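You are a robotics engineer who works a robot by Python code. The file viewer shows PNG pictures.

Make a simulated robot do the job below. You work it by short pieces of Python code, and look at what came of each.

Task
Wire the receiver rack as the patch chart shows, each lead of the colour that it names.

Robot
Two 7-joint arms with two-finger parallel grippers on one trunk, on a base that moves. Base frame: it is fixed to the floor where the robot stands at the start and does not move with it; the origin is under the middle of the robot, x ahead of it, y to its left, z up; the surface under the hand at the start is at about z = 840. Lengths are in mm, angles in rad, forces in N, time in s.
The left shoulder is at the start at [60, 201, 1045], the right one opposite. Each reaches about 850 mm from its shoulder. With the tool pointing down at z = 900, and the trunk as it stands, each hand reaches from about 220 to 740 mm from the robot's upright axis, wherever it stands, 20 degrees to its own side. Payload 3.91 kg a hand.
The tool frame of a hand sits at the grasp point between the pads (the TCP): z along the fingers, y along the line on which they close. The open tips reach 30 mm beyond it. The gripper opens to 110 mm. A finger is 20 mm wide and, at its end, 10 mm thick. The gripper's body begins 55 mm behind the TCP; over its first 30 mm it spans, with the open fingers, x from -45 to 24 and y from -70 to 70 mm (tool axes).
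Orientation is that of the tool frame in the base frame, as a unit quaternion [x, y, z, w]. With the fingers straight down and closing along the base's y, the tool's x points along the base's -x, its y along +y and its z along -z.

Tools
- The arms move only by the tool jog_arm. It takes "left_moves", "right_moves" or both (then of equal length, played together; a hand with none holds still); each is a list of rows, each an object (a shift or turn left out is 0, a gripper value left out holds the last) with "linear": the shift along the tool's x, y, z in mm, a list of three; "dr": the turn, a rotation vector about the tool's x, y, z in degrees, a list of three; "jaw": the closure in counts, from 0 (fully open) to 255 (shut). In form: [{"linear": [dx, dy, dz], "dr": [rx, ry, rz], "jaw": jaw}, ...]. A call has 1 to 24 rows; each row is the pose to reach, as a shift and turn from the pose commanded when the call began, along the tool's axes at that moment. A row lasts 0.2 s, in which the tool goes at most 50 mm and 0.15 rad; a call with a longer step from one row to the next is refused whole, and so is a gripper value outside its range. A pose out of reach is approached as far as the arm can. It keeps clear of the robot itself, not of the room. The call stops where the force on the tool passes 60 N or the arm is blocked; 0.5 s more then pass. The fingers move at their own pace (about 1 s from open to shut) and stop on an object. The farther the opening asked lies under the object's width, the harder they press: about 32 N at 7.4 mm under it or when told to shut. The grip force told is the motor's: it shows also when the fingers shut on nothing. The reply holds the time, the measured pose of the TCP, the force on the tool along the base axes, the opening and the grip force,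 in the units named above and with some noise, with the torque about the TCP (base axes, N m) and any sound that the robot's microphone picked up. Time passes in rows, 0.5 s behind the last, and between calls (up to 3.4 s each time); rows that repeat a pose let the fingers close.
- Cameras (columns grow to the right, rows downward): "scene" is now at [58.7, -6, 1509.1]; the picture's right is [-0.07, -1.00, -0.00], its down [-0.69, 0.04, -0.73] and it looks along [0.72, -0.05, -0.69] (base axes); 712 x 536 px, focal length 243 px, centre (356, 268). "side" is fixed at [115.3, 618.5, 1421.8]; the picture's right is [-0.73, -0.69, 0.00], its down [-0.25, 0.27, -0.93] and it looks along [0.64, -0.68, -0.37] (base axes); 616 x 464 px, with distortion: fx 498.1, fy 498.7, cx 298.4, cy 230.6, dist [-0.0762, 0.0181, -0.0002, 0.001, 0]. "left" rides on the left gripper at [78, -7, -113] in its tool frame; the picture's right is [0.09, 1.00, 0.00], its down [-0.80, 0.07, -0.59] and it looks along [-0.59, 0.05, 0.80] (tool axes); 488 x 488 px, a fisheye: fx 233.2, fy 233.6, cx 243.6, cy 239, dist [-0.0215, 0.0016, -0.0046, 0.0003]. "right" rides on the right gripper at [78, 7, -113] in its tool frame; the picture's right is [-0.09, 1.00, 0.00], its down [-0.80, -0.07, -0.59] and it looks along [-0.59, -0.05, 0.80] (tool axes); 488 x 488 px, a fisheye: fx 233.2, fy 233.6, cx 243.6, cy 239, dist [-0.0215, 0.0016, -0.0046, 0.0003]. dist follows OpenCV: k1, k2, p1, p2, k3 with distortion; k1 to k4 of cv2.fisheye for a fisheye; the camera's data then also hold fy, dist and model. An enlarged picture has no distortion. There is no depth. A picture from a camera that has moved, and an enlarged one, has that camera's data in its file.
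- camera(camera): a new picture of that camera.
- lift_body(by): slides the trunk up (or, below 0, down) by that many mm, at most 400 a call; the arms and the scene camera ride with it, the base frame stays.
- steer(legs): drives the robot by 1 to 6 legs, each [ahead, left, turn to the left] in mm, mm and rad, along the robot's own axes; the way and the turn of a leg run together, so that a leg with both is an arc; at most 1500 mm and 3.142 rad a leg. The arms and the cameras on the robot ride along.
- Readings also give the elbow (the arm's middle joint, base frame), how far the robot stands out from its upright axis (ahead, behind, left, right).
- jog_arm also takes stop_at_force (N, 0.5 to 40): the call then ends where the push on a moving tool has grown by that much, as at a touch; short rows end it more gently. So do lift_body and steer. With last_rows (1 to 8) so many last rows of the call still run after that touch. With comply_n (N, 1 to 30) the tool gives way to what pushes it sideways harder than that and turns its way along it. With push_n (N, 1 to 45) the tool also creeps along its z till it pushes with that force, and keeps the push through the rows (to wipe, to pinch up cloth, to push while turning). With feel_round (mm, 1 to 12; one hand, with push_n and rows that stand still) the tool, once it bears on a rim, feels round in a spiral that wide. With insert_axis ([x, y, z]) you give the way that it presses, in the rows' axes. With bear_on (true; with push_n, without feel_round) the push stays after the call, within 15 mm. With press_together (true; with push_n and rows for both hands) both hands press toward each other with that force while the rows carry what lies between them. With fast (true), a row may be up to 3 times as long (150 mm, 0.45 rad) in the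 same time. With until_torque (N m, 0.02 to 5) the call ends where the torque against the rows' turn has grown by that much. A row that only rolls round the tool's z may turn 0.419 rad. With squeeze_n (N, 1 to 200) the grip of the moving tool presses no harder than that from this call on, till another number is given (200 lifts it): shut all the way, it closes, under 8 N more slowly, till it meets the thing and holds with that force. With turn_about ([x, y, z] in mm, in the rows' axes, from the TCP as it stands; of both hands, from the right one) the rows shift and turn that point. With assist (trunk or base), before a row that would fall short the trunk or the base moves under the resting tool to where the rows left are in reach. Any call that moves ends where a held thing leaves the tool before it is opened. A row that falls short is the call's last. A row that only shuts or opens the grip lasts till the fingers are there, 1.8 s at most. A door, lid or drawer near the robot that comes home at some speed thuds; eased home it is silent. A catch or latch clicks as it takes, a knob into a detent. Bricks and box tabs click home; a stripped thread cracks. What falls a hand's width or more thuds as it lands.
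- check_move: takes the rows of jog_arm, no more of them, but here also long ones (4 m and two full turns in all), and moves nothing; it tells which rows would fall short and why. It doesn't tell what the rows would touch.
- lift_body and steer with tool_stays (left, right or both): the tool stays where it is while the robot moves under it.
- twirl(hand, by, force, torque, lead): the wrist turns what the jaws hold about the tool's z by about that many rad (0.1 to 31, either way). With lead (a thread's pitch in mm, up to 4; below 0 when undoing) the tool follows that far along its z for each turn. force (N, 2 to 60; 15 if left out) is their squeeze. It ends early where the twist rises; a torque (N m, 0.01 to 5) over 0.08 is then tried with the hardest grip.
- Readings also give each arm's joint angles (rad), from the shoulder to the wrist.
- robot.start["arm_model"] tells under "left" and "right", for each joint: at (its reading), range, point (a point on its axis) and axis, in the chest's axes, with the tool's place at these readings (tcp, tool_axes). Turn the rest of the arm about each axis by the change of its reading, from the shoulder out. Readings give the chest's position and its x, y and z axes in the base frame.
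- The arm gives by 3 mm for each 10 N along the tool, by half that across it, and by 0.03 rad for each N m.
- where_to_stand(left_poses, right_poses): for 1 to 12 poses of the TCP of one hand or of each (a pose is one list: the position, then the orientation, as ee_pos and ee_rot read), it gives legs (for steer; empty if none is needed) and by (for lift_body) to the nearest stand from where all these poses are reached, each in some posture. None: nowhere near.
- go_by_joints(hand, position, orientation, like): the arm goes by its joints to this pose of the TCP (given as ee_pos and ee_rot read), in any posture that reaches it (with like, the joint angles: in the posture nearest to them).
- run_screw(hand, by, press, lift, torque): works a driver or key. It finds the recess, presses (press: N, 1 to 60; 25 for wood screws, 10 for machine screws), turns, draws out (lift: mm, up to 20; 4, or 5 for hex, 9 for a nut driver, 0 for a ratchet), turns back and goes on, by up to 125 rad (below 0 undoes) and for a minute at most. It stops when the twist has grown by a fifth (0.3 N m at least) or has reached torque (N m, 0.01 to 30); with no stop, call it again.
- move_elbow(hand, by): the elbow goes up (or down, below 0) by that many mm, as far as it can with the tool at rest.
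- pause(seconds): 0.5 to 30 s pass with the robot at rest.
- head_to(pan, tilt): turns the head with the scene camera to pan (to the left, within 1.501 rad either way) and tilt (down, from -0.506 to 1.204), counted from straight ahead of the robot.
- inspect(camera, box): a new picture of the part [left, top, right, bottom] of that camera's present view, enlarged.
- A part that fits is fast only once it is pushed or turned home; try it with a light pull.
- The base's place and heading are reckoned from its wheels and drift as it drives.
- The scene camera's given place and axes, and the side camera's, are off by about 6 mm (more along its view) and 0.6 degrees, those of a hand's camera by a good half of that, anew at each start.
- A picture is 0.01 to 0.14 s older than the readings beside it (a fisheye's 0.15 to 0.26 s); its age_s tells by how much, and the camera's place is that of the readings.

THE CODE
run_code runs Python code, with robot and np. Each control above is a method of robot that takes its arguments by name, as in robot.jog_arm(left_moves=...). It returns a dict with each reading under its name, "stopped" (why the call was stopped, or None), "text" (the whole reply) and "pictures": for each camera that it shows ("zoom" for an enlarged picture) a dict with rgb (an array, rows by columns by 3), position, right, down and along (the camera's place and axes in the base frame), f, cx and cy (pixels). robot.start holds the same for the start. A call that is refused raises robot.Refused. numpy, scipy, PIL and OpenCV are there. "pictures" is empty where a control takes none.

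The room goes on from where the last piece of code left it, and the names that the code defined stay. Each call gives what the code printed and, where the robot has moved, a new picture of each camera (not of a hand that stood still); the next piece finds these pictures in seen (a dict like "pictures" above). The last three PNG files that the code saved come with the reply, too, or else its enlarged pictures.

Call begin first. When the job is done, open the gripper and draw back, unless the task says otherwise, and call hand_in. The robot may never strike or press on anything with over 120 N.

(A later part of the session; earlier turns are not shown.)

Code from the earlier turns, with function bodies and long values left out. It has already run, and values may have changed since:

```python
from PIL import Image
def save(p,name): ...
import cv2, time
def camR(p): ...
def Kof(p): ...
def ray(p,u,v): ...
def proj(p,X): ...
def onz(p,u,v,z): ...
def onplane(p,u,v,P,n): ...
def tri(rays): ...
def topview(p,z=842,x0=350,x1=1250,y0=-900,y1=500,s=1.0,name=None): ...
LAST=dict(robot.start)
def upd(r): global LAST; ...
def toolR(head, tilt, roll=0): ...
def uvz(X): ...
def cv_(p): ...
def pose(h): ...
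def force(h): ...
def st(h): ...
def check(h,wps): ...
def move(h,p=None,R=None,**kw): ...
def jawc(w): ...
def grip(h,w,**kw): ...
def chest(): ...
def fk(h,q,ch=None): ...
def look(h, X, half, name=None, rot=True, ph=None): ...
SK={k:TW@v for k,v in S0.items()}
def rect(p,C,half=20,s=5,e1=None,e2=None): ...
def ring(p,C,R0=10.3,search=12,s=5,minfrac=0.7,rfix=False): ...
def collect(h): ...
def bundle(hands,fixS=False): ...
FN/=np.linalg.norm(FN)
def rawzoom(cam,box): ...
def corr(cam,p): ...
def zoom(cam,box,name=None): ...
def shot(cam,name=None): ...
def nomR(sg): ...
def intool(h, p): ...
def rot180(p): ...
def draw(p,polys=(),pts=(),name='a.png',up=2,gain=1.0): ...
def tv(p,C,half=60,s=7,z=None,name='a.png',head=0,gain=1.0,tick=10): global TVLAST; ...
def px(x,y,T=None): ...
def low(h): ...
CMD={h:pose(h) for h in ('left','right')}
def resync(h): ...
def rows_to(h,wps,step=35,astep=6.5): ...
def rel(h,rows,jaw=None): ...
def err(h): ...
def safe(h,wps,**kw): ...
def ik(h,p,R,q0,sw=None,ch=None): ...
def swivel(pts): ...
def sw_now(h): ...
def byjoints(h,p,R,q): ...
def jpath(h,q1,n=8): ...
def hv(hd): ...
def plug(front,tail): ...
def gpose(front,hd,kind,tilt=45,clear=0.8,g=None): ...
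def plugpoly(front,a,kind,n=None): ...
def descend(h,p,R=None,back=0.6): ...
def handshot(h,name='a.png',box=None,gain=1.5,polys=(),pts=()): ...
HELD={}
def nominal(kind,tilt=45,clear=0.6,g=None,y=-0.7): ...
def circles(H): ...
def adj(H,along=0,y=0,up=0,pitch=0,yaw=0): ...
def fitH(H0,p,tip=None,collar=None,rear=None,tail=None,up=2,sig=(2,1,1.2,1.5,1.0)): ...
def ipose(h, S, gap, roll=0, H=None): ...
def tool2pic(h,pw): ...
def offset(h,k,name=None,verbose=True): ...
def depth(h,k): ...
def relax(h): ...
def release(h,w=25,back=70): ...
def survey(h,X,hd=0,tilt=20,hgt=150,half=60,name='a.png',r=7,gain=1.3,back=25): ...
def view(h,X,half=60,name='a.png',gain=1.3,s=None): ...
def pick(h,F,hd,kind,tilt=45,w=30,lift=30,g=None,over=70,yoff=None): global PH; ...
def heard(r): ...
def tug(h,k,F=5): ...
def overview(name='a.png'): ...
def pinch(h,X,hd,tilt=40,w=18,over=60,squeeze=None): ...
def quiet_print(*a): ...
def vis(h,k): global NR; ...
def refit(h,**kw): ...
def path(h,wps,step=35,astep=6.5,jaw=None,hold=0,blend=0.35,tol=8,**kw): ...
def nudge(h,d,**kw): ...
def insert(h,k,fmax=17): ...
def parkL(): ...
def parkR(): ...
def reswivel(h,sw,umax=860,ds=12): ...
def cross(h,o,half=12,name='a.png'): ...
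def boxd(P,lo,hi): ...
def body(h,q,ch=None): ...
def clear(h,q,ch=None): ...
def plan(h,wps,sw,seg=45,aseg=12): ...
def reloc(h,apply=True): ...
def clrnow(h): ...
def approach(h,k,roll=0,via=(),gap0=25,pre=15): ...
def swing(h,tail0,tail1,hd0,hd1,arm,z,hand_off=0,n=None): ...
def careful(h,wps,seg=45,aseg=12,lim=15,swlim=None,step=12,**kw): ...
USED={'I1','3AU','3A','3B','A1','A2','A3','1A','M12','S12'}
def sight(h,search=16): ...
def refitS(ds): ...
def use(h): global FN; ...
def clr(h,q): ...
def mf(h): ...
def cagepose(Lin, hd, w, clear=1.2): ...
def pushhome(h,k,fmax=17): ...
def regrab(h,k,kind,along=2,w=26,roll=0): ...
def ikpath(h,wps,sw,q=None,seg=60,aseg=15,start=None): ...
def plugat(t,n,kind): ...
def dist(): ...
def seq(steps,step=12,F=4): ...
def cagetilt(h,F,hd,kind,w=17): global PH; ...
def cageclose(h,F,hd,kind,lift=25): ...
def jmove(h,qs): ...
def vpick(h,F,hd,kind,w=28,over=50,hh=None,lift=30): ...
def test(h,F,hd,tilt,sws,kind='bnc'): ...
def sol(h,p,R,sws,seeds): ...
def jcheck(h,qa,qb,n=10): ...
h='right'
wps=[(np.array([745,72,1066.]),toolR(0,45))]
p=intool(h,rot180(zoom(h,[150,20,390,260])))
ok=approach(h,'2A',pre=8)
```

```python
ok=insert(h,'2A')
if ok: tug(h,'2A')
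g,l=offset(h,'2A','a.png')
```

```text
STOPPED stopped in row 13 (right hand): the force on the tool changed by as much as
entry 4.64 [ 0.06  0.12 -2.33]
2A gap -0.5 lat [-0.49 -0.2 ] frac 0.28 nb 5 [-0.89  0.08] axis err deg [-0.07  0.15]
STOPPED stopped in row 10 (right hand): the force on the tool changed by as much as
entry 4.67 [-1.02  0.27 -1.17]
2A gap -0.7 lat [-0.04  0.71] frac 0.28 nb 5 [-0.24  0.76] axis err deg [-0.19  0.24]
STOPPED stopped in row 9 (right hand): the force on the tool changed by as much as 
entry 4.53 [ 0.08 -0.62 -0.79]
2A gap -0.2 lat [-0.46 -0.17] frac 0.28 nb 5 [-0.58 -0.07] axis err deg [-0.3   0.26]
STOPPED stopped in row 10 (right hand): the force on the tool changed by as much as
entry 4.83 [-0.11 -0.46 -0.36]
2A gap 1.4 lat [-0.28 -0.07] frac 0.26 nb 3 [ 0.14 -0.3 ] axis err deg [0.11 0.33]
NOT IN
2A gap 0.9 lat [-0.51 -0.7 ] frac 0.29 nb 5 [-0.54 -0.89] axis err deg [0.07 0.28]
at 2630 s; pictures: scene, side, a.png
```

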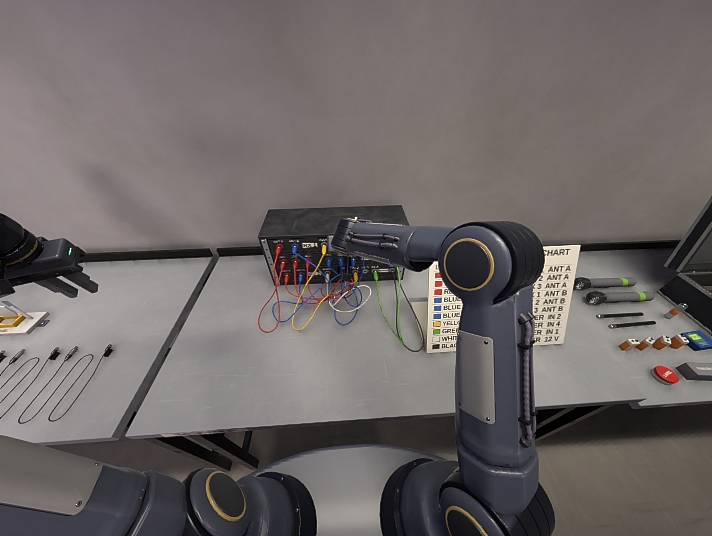

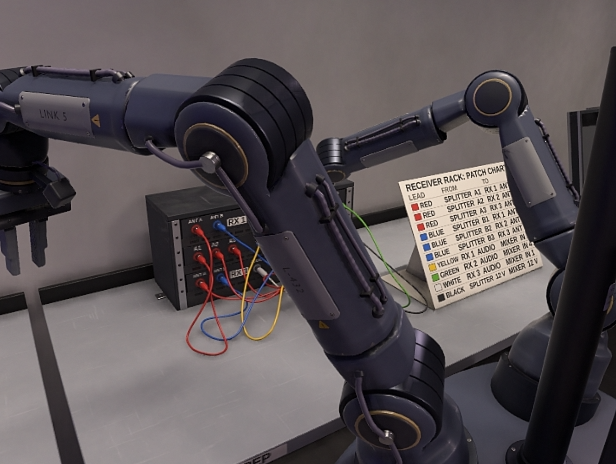

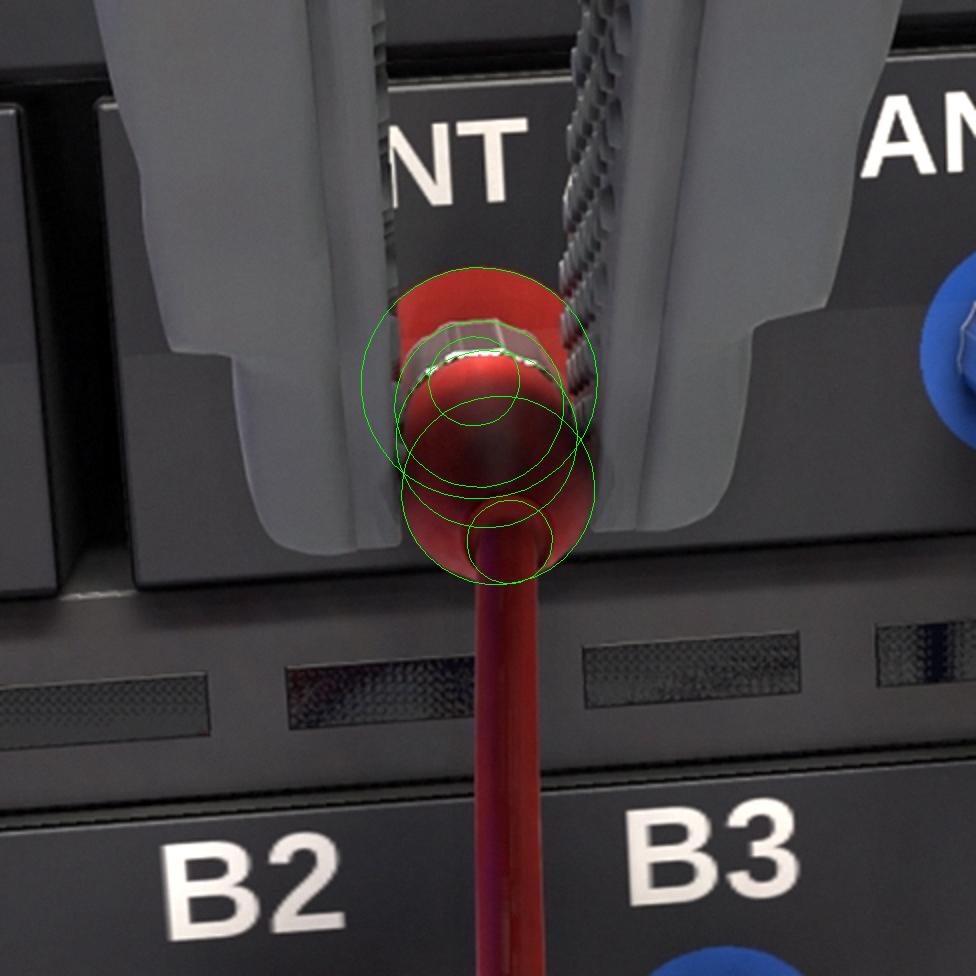

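```python
g,l=offset(h,'2A'); nudge(h,0.6*l,hold=2)
d=vis(h,'2A'); r=nudge(h,FN*(6-d),step=0.8,stop_at_force=5); d=vis(h,'2A'); f=mf(h); print('entry',d,f)
for i in range(5):
    lat=f-FN*(f@FN); lat=np.clip(lat*0.12,-0.5,0.5)
    nudge(h,FN*(2 if -f@FN<6 else 1.2)+lat,step=1.0); d=vis(h,'2A'); f=mf(h); print(d,f)
    if -f@FN>13: break
g,l=offset(h,'2A','a.png')
```

```text
2A gap 0.9 lat [-0.49 -0.7 ] frac 0.29 nb 5 [-0.54 -0.9 ] axis err deg [0.07 0.28]
STOPPED stopped in row 8 (right hand): the force on the tool changed by as much as 
entry 4.4 [ 0.34  1.02 -0.16]
4.43 [-4.99  1.56 -0.38]
4.93 [-7.13  0.95 -0.39]
5.57 [-9.37  0.83  0.04]
6.16 [-11.27  -0.14   1.95]
6.71 [-12.13   0.95   0.58]
2A gap -8.5 lat [0.23 0.9 ] frac 0.25 nb 5 [-0.17  1.41] axis err deg [ 0.06 -0.43]
at 2639 s; pictures: scene, right, side, a.png
```

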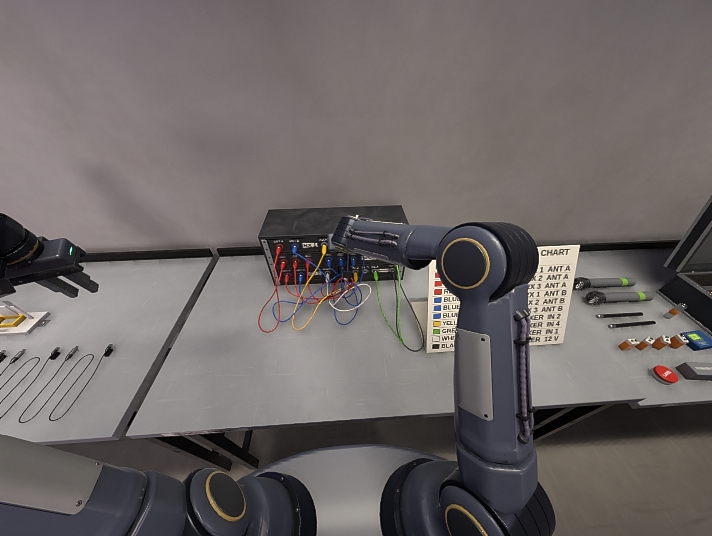

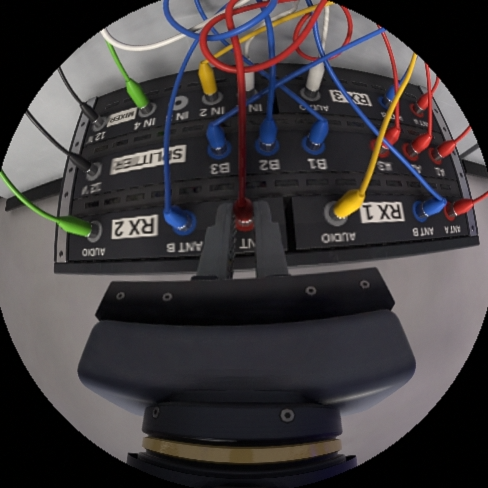

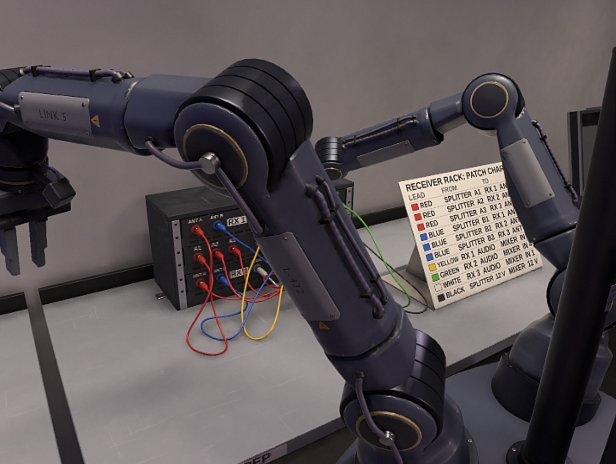

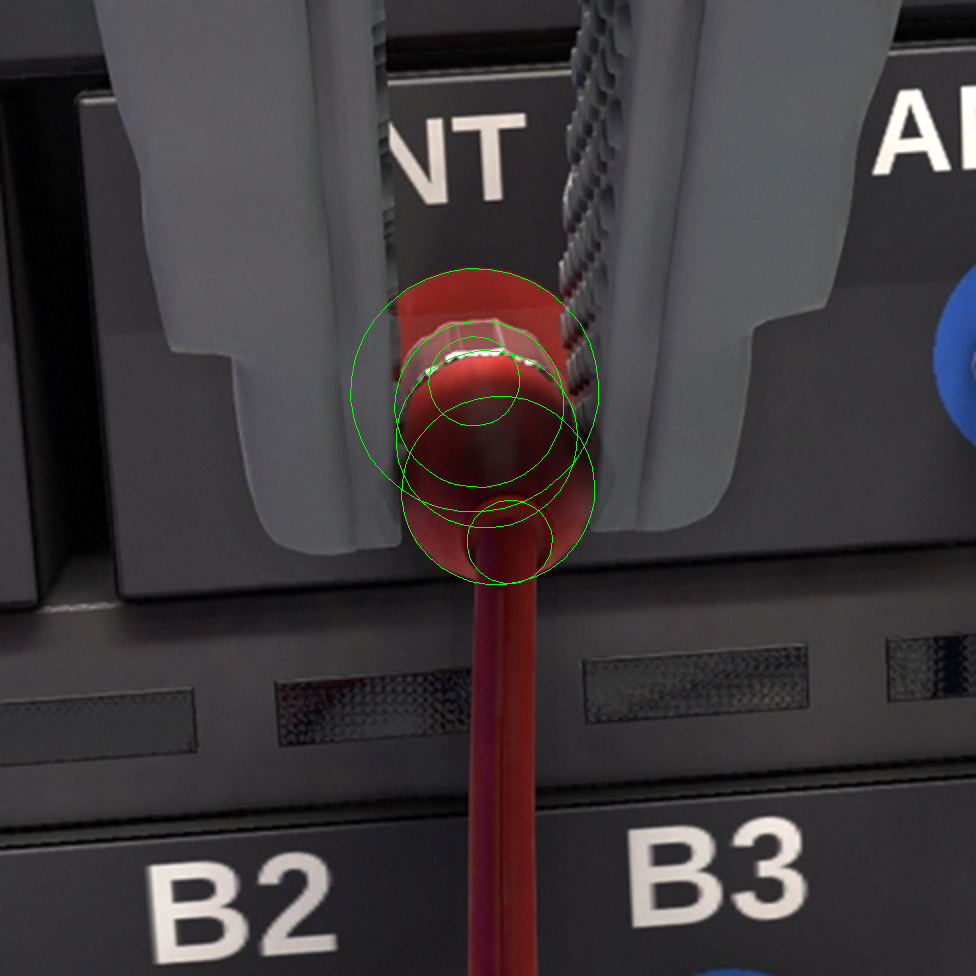

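```python
for i in range(12):
    lat=f-FN*(f@FN); lat=np.clip(lat*0.12,-0.5,0.5)
    nudge(h,FN*1.6+lat,step=1.0); d=vis(h,'2A'); f=mf(h); print(d,f)
    if -f@FN>18: break
tug(h,'2A')
g,l=offset(h,'2A','a.png')
```

```text
>> heard: snap
8.33 [-9.11  0.23 -0.07]
10.96 [-10.04   0.66   0.44]
11.09 [-12.93  -0.32   0.6 ]
11.01 [-16.75  -1.13   0.86]
10.94 [-21.02  -1.57   0.68]
tug 10.91 -> 10.91 [ 5.04  2.01 -2.84]
2A gap -12.1 lat [-0.15  1.11] frac 0.29 nb 5 [-0.15  1.11] axis err deg [0.22 0.23]
at 2651 s; pictures: scene, right, side, a.png
```

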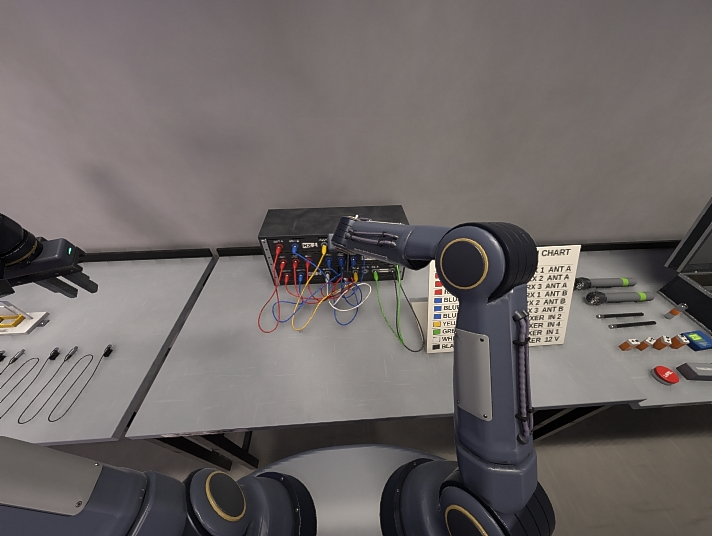

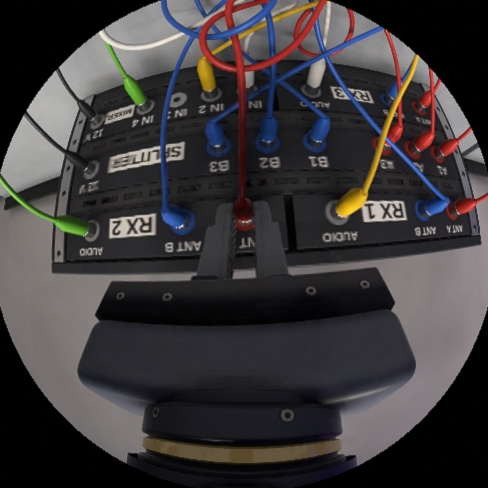

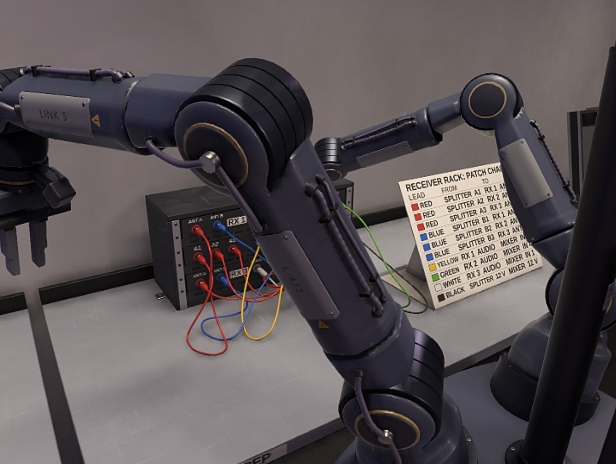

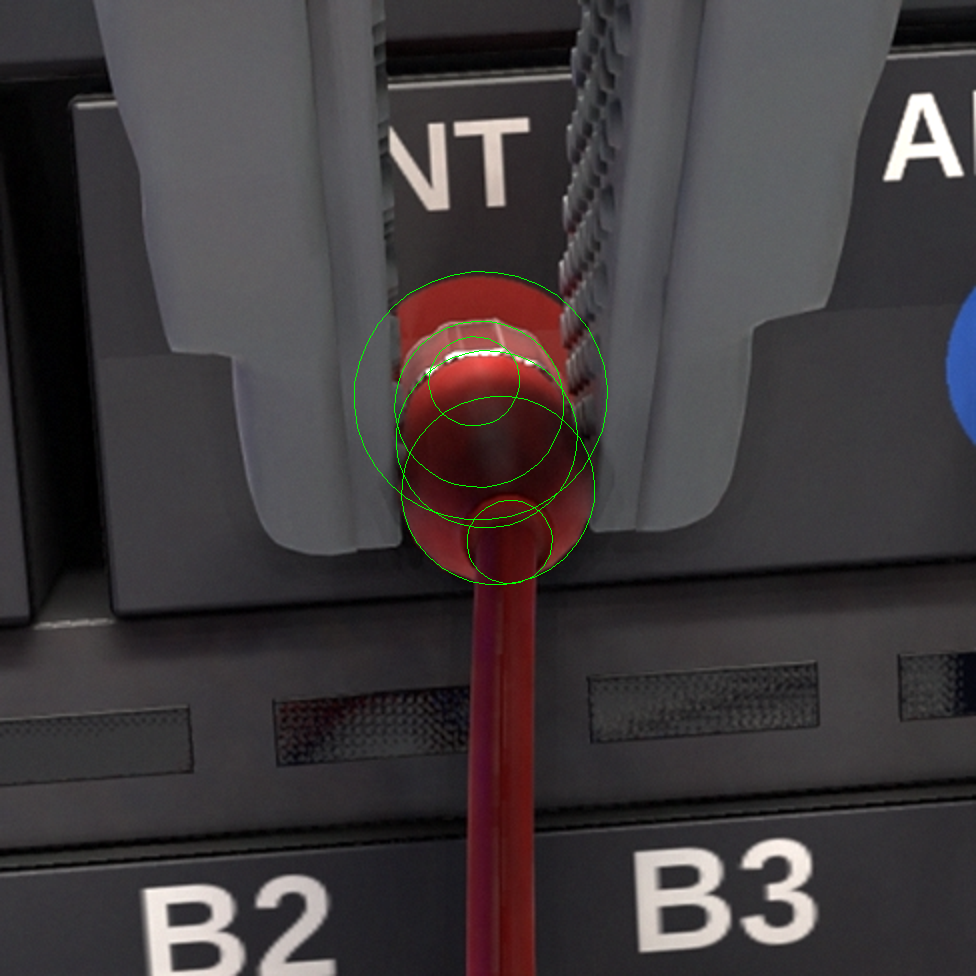

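```python
release(h,w=24); USED.add('2A')
r=careful(h,[(np.array([790,63,1150.]),toolR(0,30))],stop_at_force=4,step=15)
r=careful(h,[(np.array([680,-60,1200.]),toolR(0,22))],stop_at_force=4,step=25)
qp=np.array([-0.37,-0.39,-0.71,1.42,-0.49,1.51,-0.34]); jcheck(h,LAST['right_joint angles'],qp,5)
p=zoom('scene',[255,228,345,296]); save(p,'a.png')
```

```text
right p=[ 789.26   64.77 1151.2 ] z=[ 0.5   0.01 -0.87] y=[0.   1.   0.01] F=[-0.29 -0.9   0.7 ] w=23.4 gf=0.0 q=[-0.46  0.58  0.17  1.26 -0.73  1.11  0.77] el=[ 443.31 -131.81 1345.8 ] stop=None -26 chart 162(6) rack 181(5)
right p=[ 681.45  -59.38 1199.4 ] z=[ 0.38 -0.01 -0.93] y=[ 0.01  1.   -0.  ] F=[-0.97 -0.24 -0.4 ] w=23.4 gf=0.0 q=[-0.32  0.17  0.17  1.51 -0.53  1.3   0.54] el=[ 328.54 -209.57 1372.2 ] stop=None -28 chart 170(5) rack 285(5)
0.0 [ 680.  -61. 1201.] [ 0.38 -0.01 -0.93] [171. 283.] el [ 331. -212. 1372.] zmin 1245
0.2 [ 670. -145. 1224.] [ 0.39 -0.07 -0.92] [194. 303.] el [ 296. -224. 1372.] zmin 1264
0.4 [ 643. -227. 1240.] [ 0.38 -0.11 -0.92] [214. 330.] el [ 260. -236. 1368.] zmin 1278
0.6 [ 602. -304. 1247.] [ 0.37 -0.12 -0.92] [240. 374.] el [ 225. -248. 1359.] zmin 1286
0.8 [ 549. -373. 1241.] [ 0.35 -0.11 -0.93] [270. 432.] el [ 191. -258. 1347.] zmin 1282
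1.0 [ 487. -432. 1223.] [ 0.34 -0.06 -0.94] [305. 497.] el [ 158. -267. 1330.] zmin 1268
at 2669 s; pictures: scene, right, side, a.png
```

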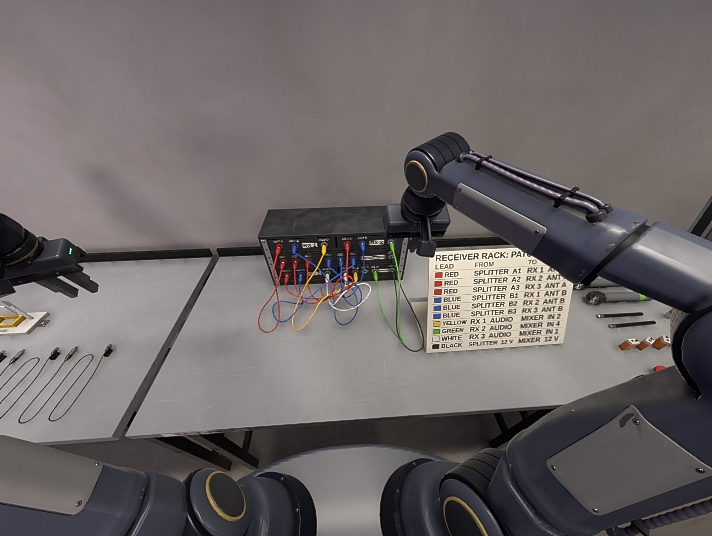

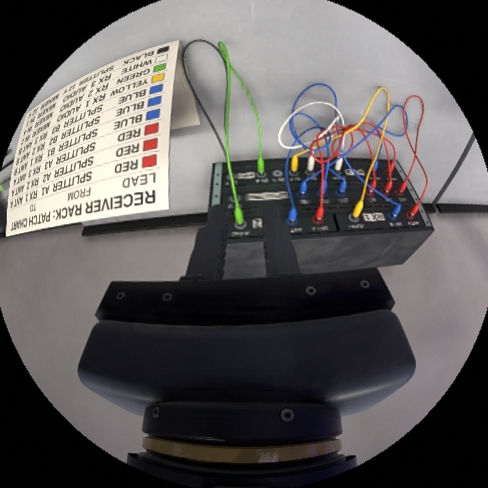

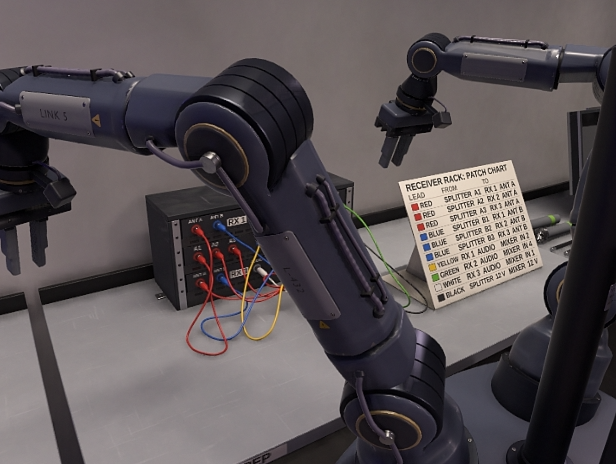

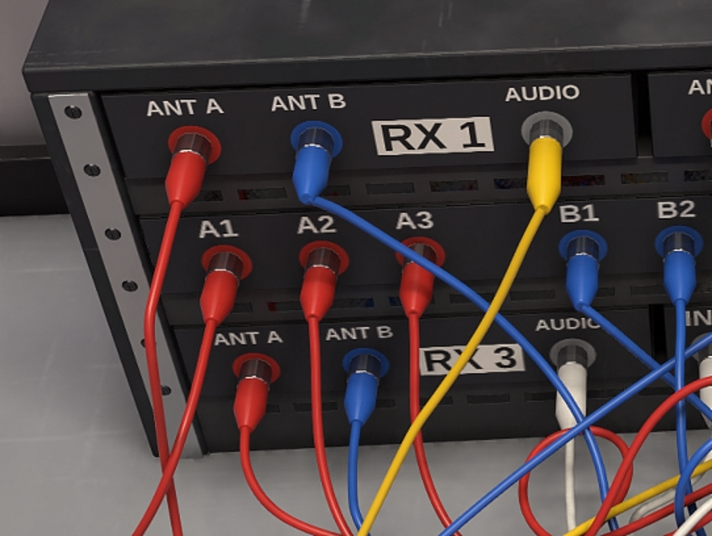

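```python
r=careful(h,[(np.array([820,20,1170.]),toolR(0,10)),(np.array([880,30,1165.]),toolR(0,5))],stop_at_force=4,step=20)
def inspect_row(keys,name):
    ph=shot(h); tiles=[]
    for k in keys:
        X=SK[k]+[-10,0,0]; c=proj(ph,X); dist_=np.linalg.norm(X-np.array(CMD[h][0])-CMD[h][1]@np.array([78,7,-113.]))
        p=rot180(zoom(h,[c[0]-30,c[1]-30,c[0]+30,c[1]+30])); im=p['rgb']; n=im.shape[0]; m=int(n*0.5*min(1,(30*233/dist_)/30))
        t=im[n//2-m:n//2+m,n//2-m:n//2+m]; t=cv2.resize(t,(340,340),interpolation=cv2.INTER_CUBIC); t=np.clip((t/255.)**0.7*255,0,255).astype(np.uint8).copy()
        cv2.putText(t,k,(5,25),cv2.FONT_HERSHEY_SIMPLEX,0.9,(0,255,0),2); tiles.append(t)
    while len(tiles)%4: tiles.append(np.zeros((340,340,3),np.uint8))
    img=np.vstack([np.hstack(tiles[i:i+4]) for i in range(0,len(tiles),4)]); Image.fromarray(img).save(name)
import cv2
from PIL import Image
inspect_row(['1AU','2A','2B','2AU','B1','B2','B3','S12','I1','I2','I4','M12'],'a.png')
```

```text
NOT MOVED right hand would fall short: row 3 (row 3: joint 4 at its end (1 is at the shoulder); short by 27.0 mm and 0.035 rad; no clear posture reaches the last pose from here; it does with the base 100.0 mm ahead and 0.0 to the left; it does with the tool turned by [0.262, -0.454, 0.035] rad about the base axes; with assist the robot looks for a place from which the rows are in reach)
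at 2669 s; pictures: scene, side, a.png
```

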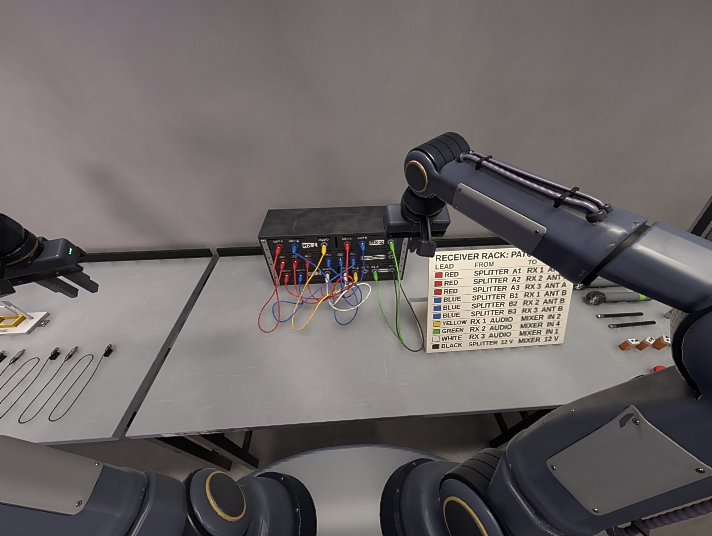

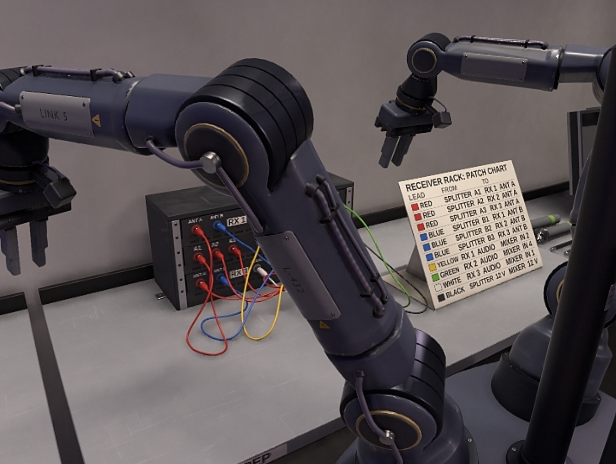

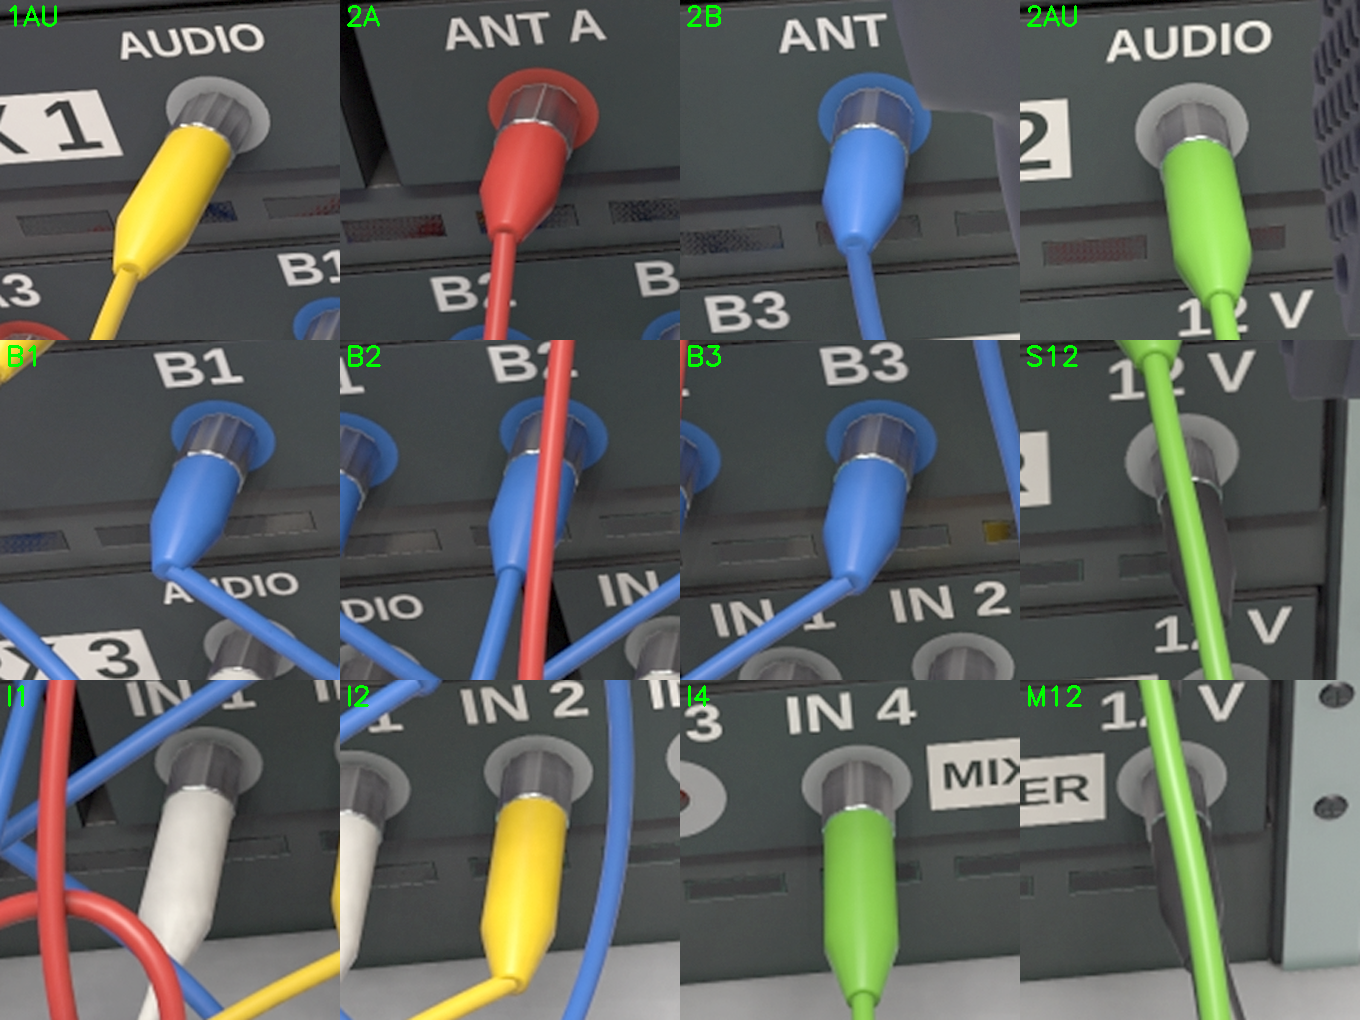

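```python
r=careful(h,[(np.array([780,10,1160.]),toolR(0,20)),(np.array([850,20,1125.]),toolR(0,20))],stop_at_force=4,step=20)
inspect_row(['1AU','2A','2B','2AU','B1','B2','B3','S12','I1','I2','I4','M12'],'a.png')
```

```text
right p=[ 850.23   20.03 1125.  ] z=[ 0.34 -0.   -0.94] y=[-0.  1. -0.] F=[-0.05 -0.63 -0.8 ] w=23.4 gf=0.1 q=[-0.34  0.78  0.14  0.91 -0.57  1.31  0.48] el=[ 497.83 -123.54 1304.  ] stop=None -27 chart 128(6) rack 120(5)
at 2679 s; pictures: scene, right, side, a.png
```

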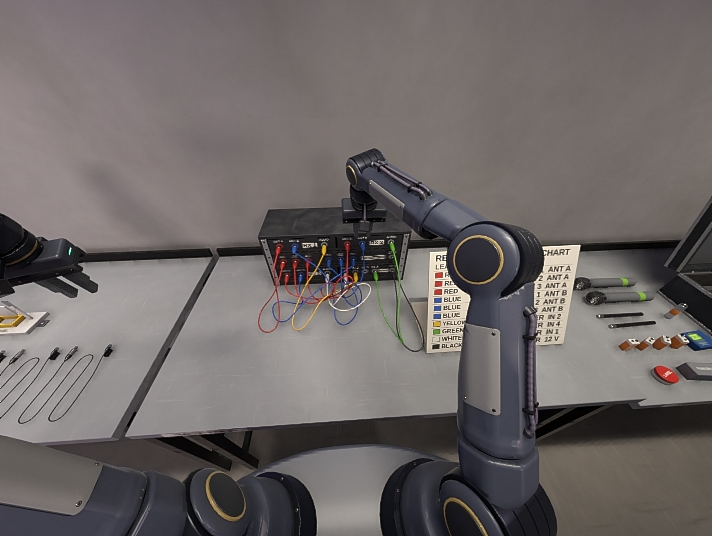

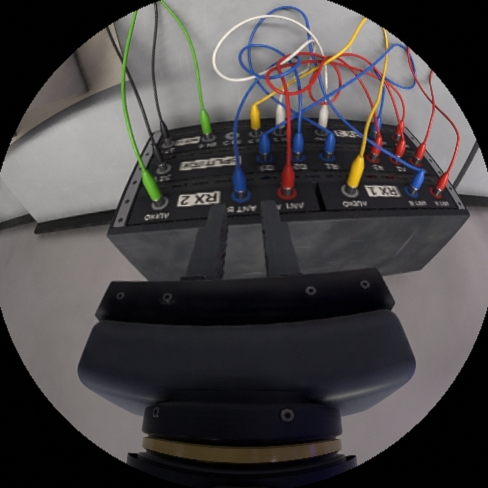

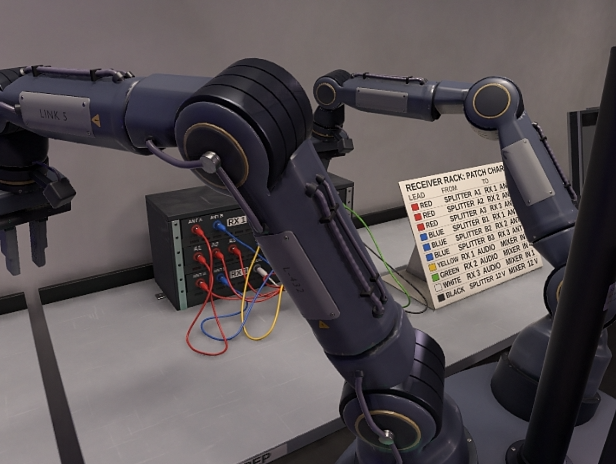

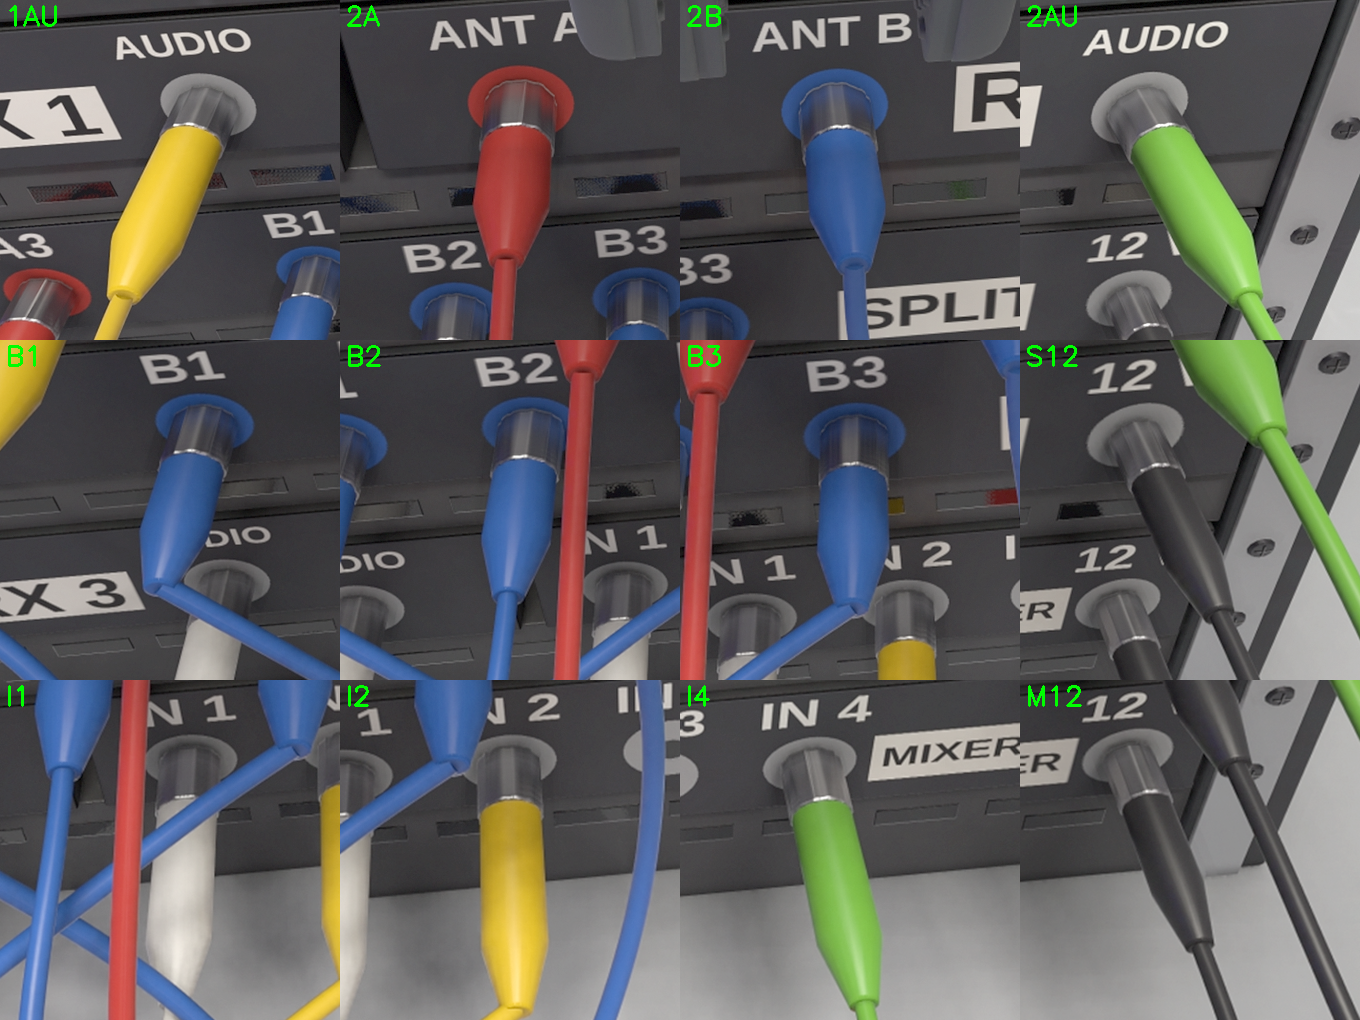

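```python
r=careful('right',[(np.array([780,10,1170.]),toolR(0,20)),(np.array([680,-60,1200.]),toolR(0,22))],stop_at_force=4,step=25)
ok=jmove('right',[qp]); resync('right'); grip('right',100); print(ok,st('right'))
h='left'; use(h)
r=careful(h,[(np.array([740,420,1160.]),toolR(5,20)),(np.array([835,215,1130.]),toolR(0,22))],stop_at_force=4,step=25)
inspect_row(['1A','1B','A1','A2','A3','3A','3B','3AU'],'a.png')
p=intool(h,rot180(zoom(h,[130,0,360,230]))); draw(p,name='b.png',gain=1.4)
```

```text
right p=[ 679.78  -59.7  1200.9 ] z=[ 0.38 -0.   -0.93] y=[ 0.  1. -0.] F=[ 0.17 -0.27 -0.2 ] w=23.4 gf=0.0 q=[-0.31  0.16  0.19  1.52 -0.53  1.3   0.54] el=[ 328.33 -214.88 1372.2 ] stop=None -28 chart 170(5) rack 286(5)
[ 487. -430. 1222.] [305. 496.] zmin 1199.0
  dq 0.05
True right p=[ 487.12 -429.88 1220.6 ] z=[ 0.34 -0.07 -0.94] y=[ 0.17  0.98 -0.01] F=[-0.63  1.29 -0.6 ] w=100.9 gf=0.1 q=[-0.32 -0.38 -0.68  1.43 -0.47  1.5  -0.36] el=[ 158.36 -259.44 1332.6 ] stop=None
left p=[ 836.4   213.86 1130.4 ] z=[ 0.38 -0.   -0.93] y=[-0.01  1.   -0.  ] F=[0.  0.  0.2] w=24.1 gf=0.1 q=[-0.12  0.66  0.4   1.08 -0.74  1.26  0.51] el=[ 480.33  357.07 1309.4 ] stop=None 37 chart 296(6) rack 133(5)
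at 2717 s; pictures: scene, right, left, side, a.png, b.png
```

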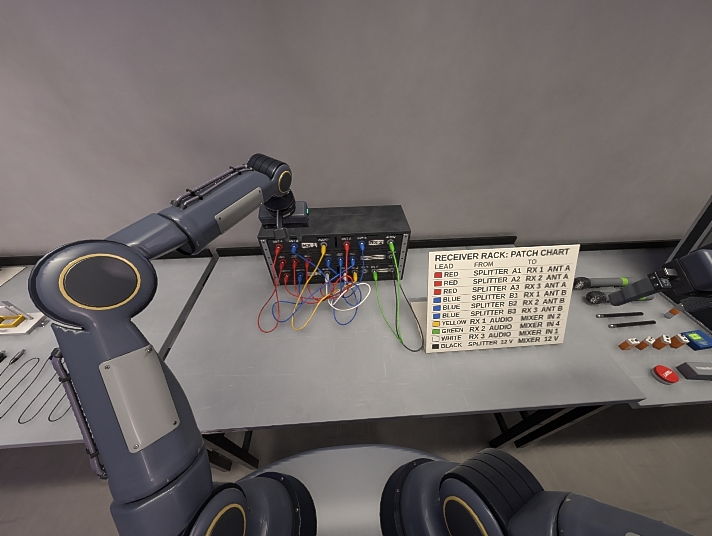

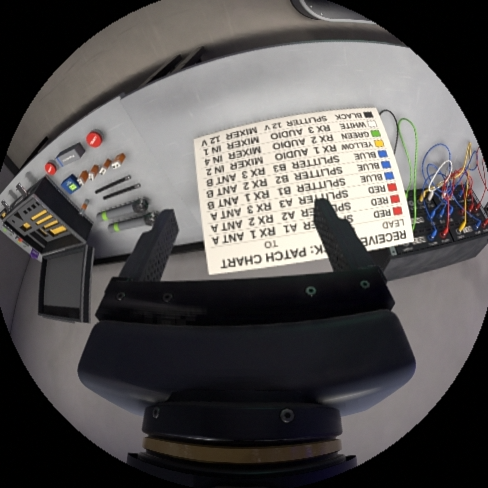

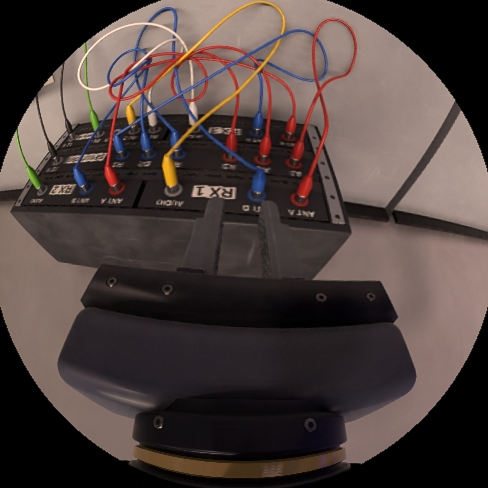

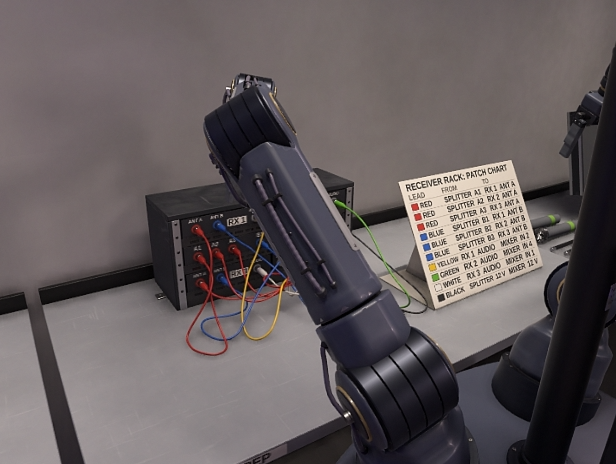

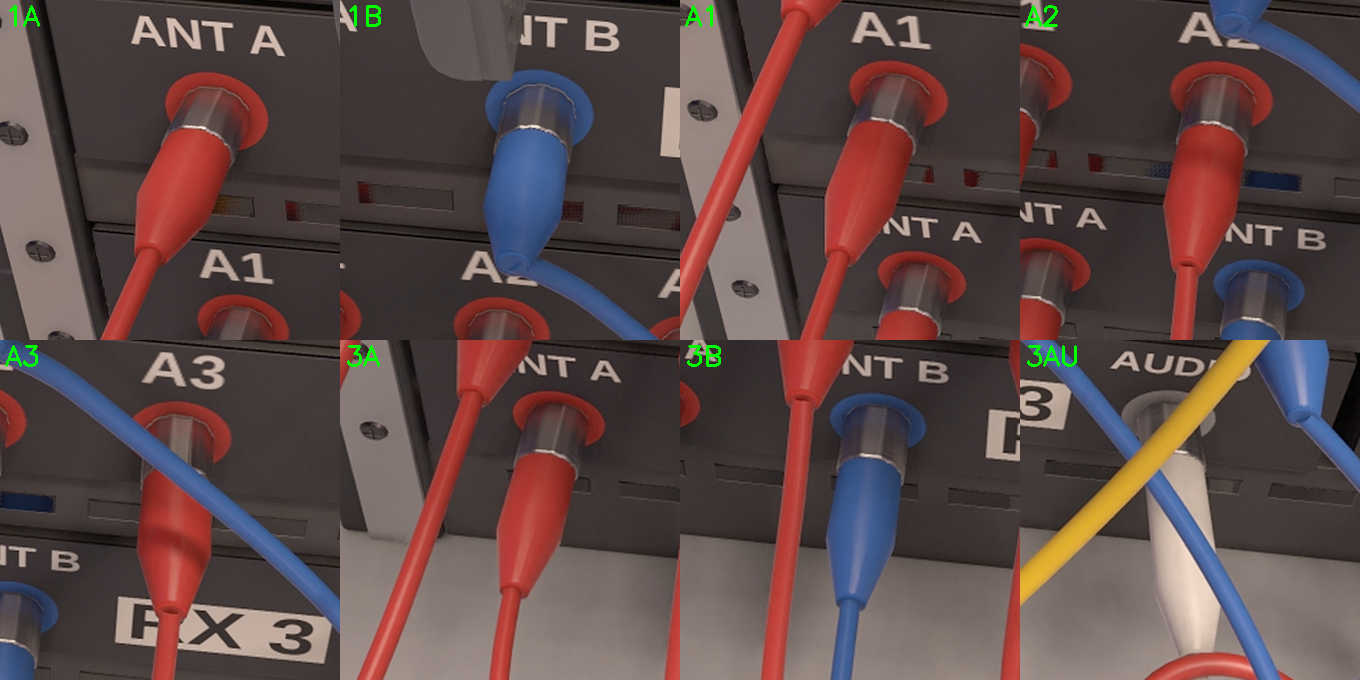

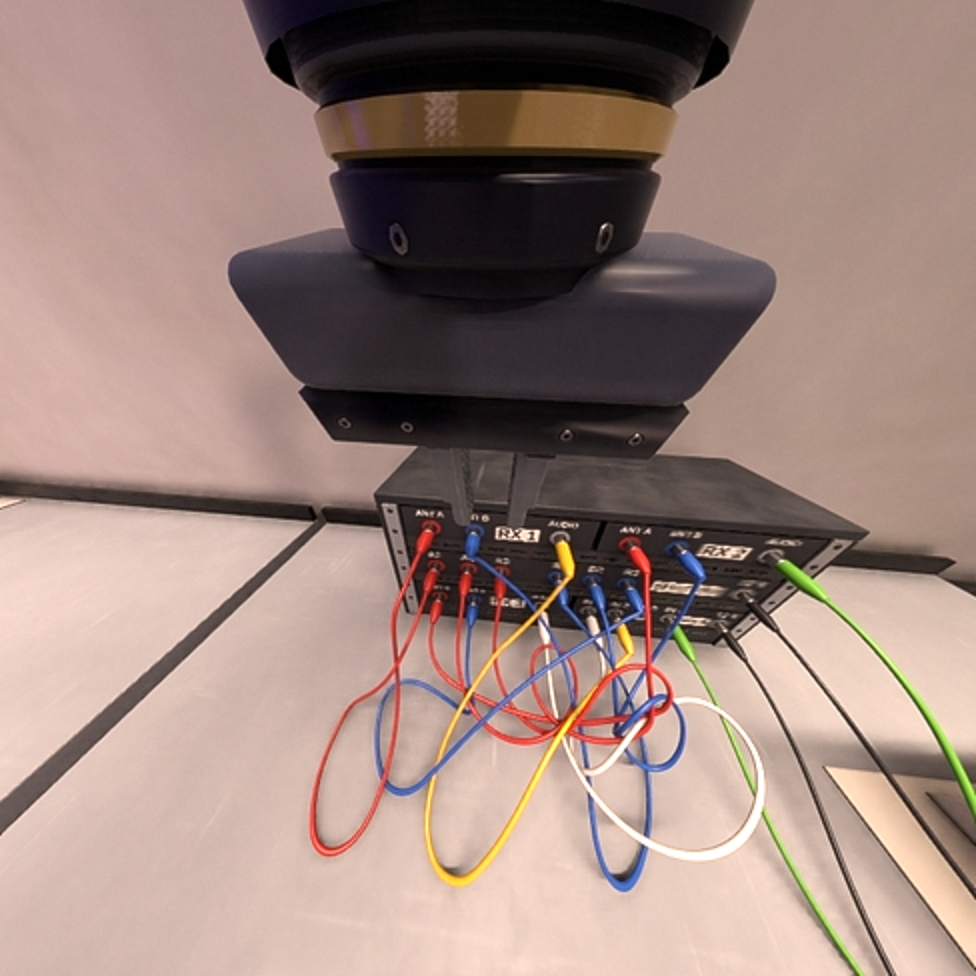

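```python
p=rot180(zoom(h,[100,20,240,160])); draw(p,name='a.png',gain=1.4)
p=rot180(zoom(h,[180,20,320,160])); draw(p,name='b.png',gain=1.4)
r=careful(h,[(np.array([740,420,1170.]),toolR(5,20)),(np.array([640,600,1170.]),toolR(20,15))],stop_at_force=4,step=25)
grip(h,100)
p=zoom('scene',[272,255,376,333]); draw(p,name='c.png',gain=1.1)
```

```text
left p=[ 639.09  600.24 1170.  ] z=[ 0.25  0.09 -0.97] y=[-0.34  0.94  0.  ] F=[-0.22  1.29  0.4 ] w=24.1 gf=0.0 q=[ 0.64  0.16  0.2   1.21 -0.31  1.36 -0.16] el=[ 313.81  432.74 1354.5 ] stop=None 25 chart 534(0) rack 344(5)
at 2741 s; pictures: scene, left, side, a.png, b.png, c.png
```

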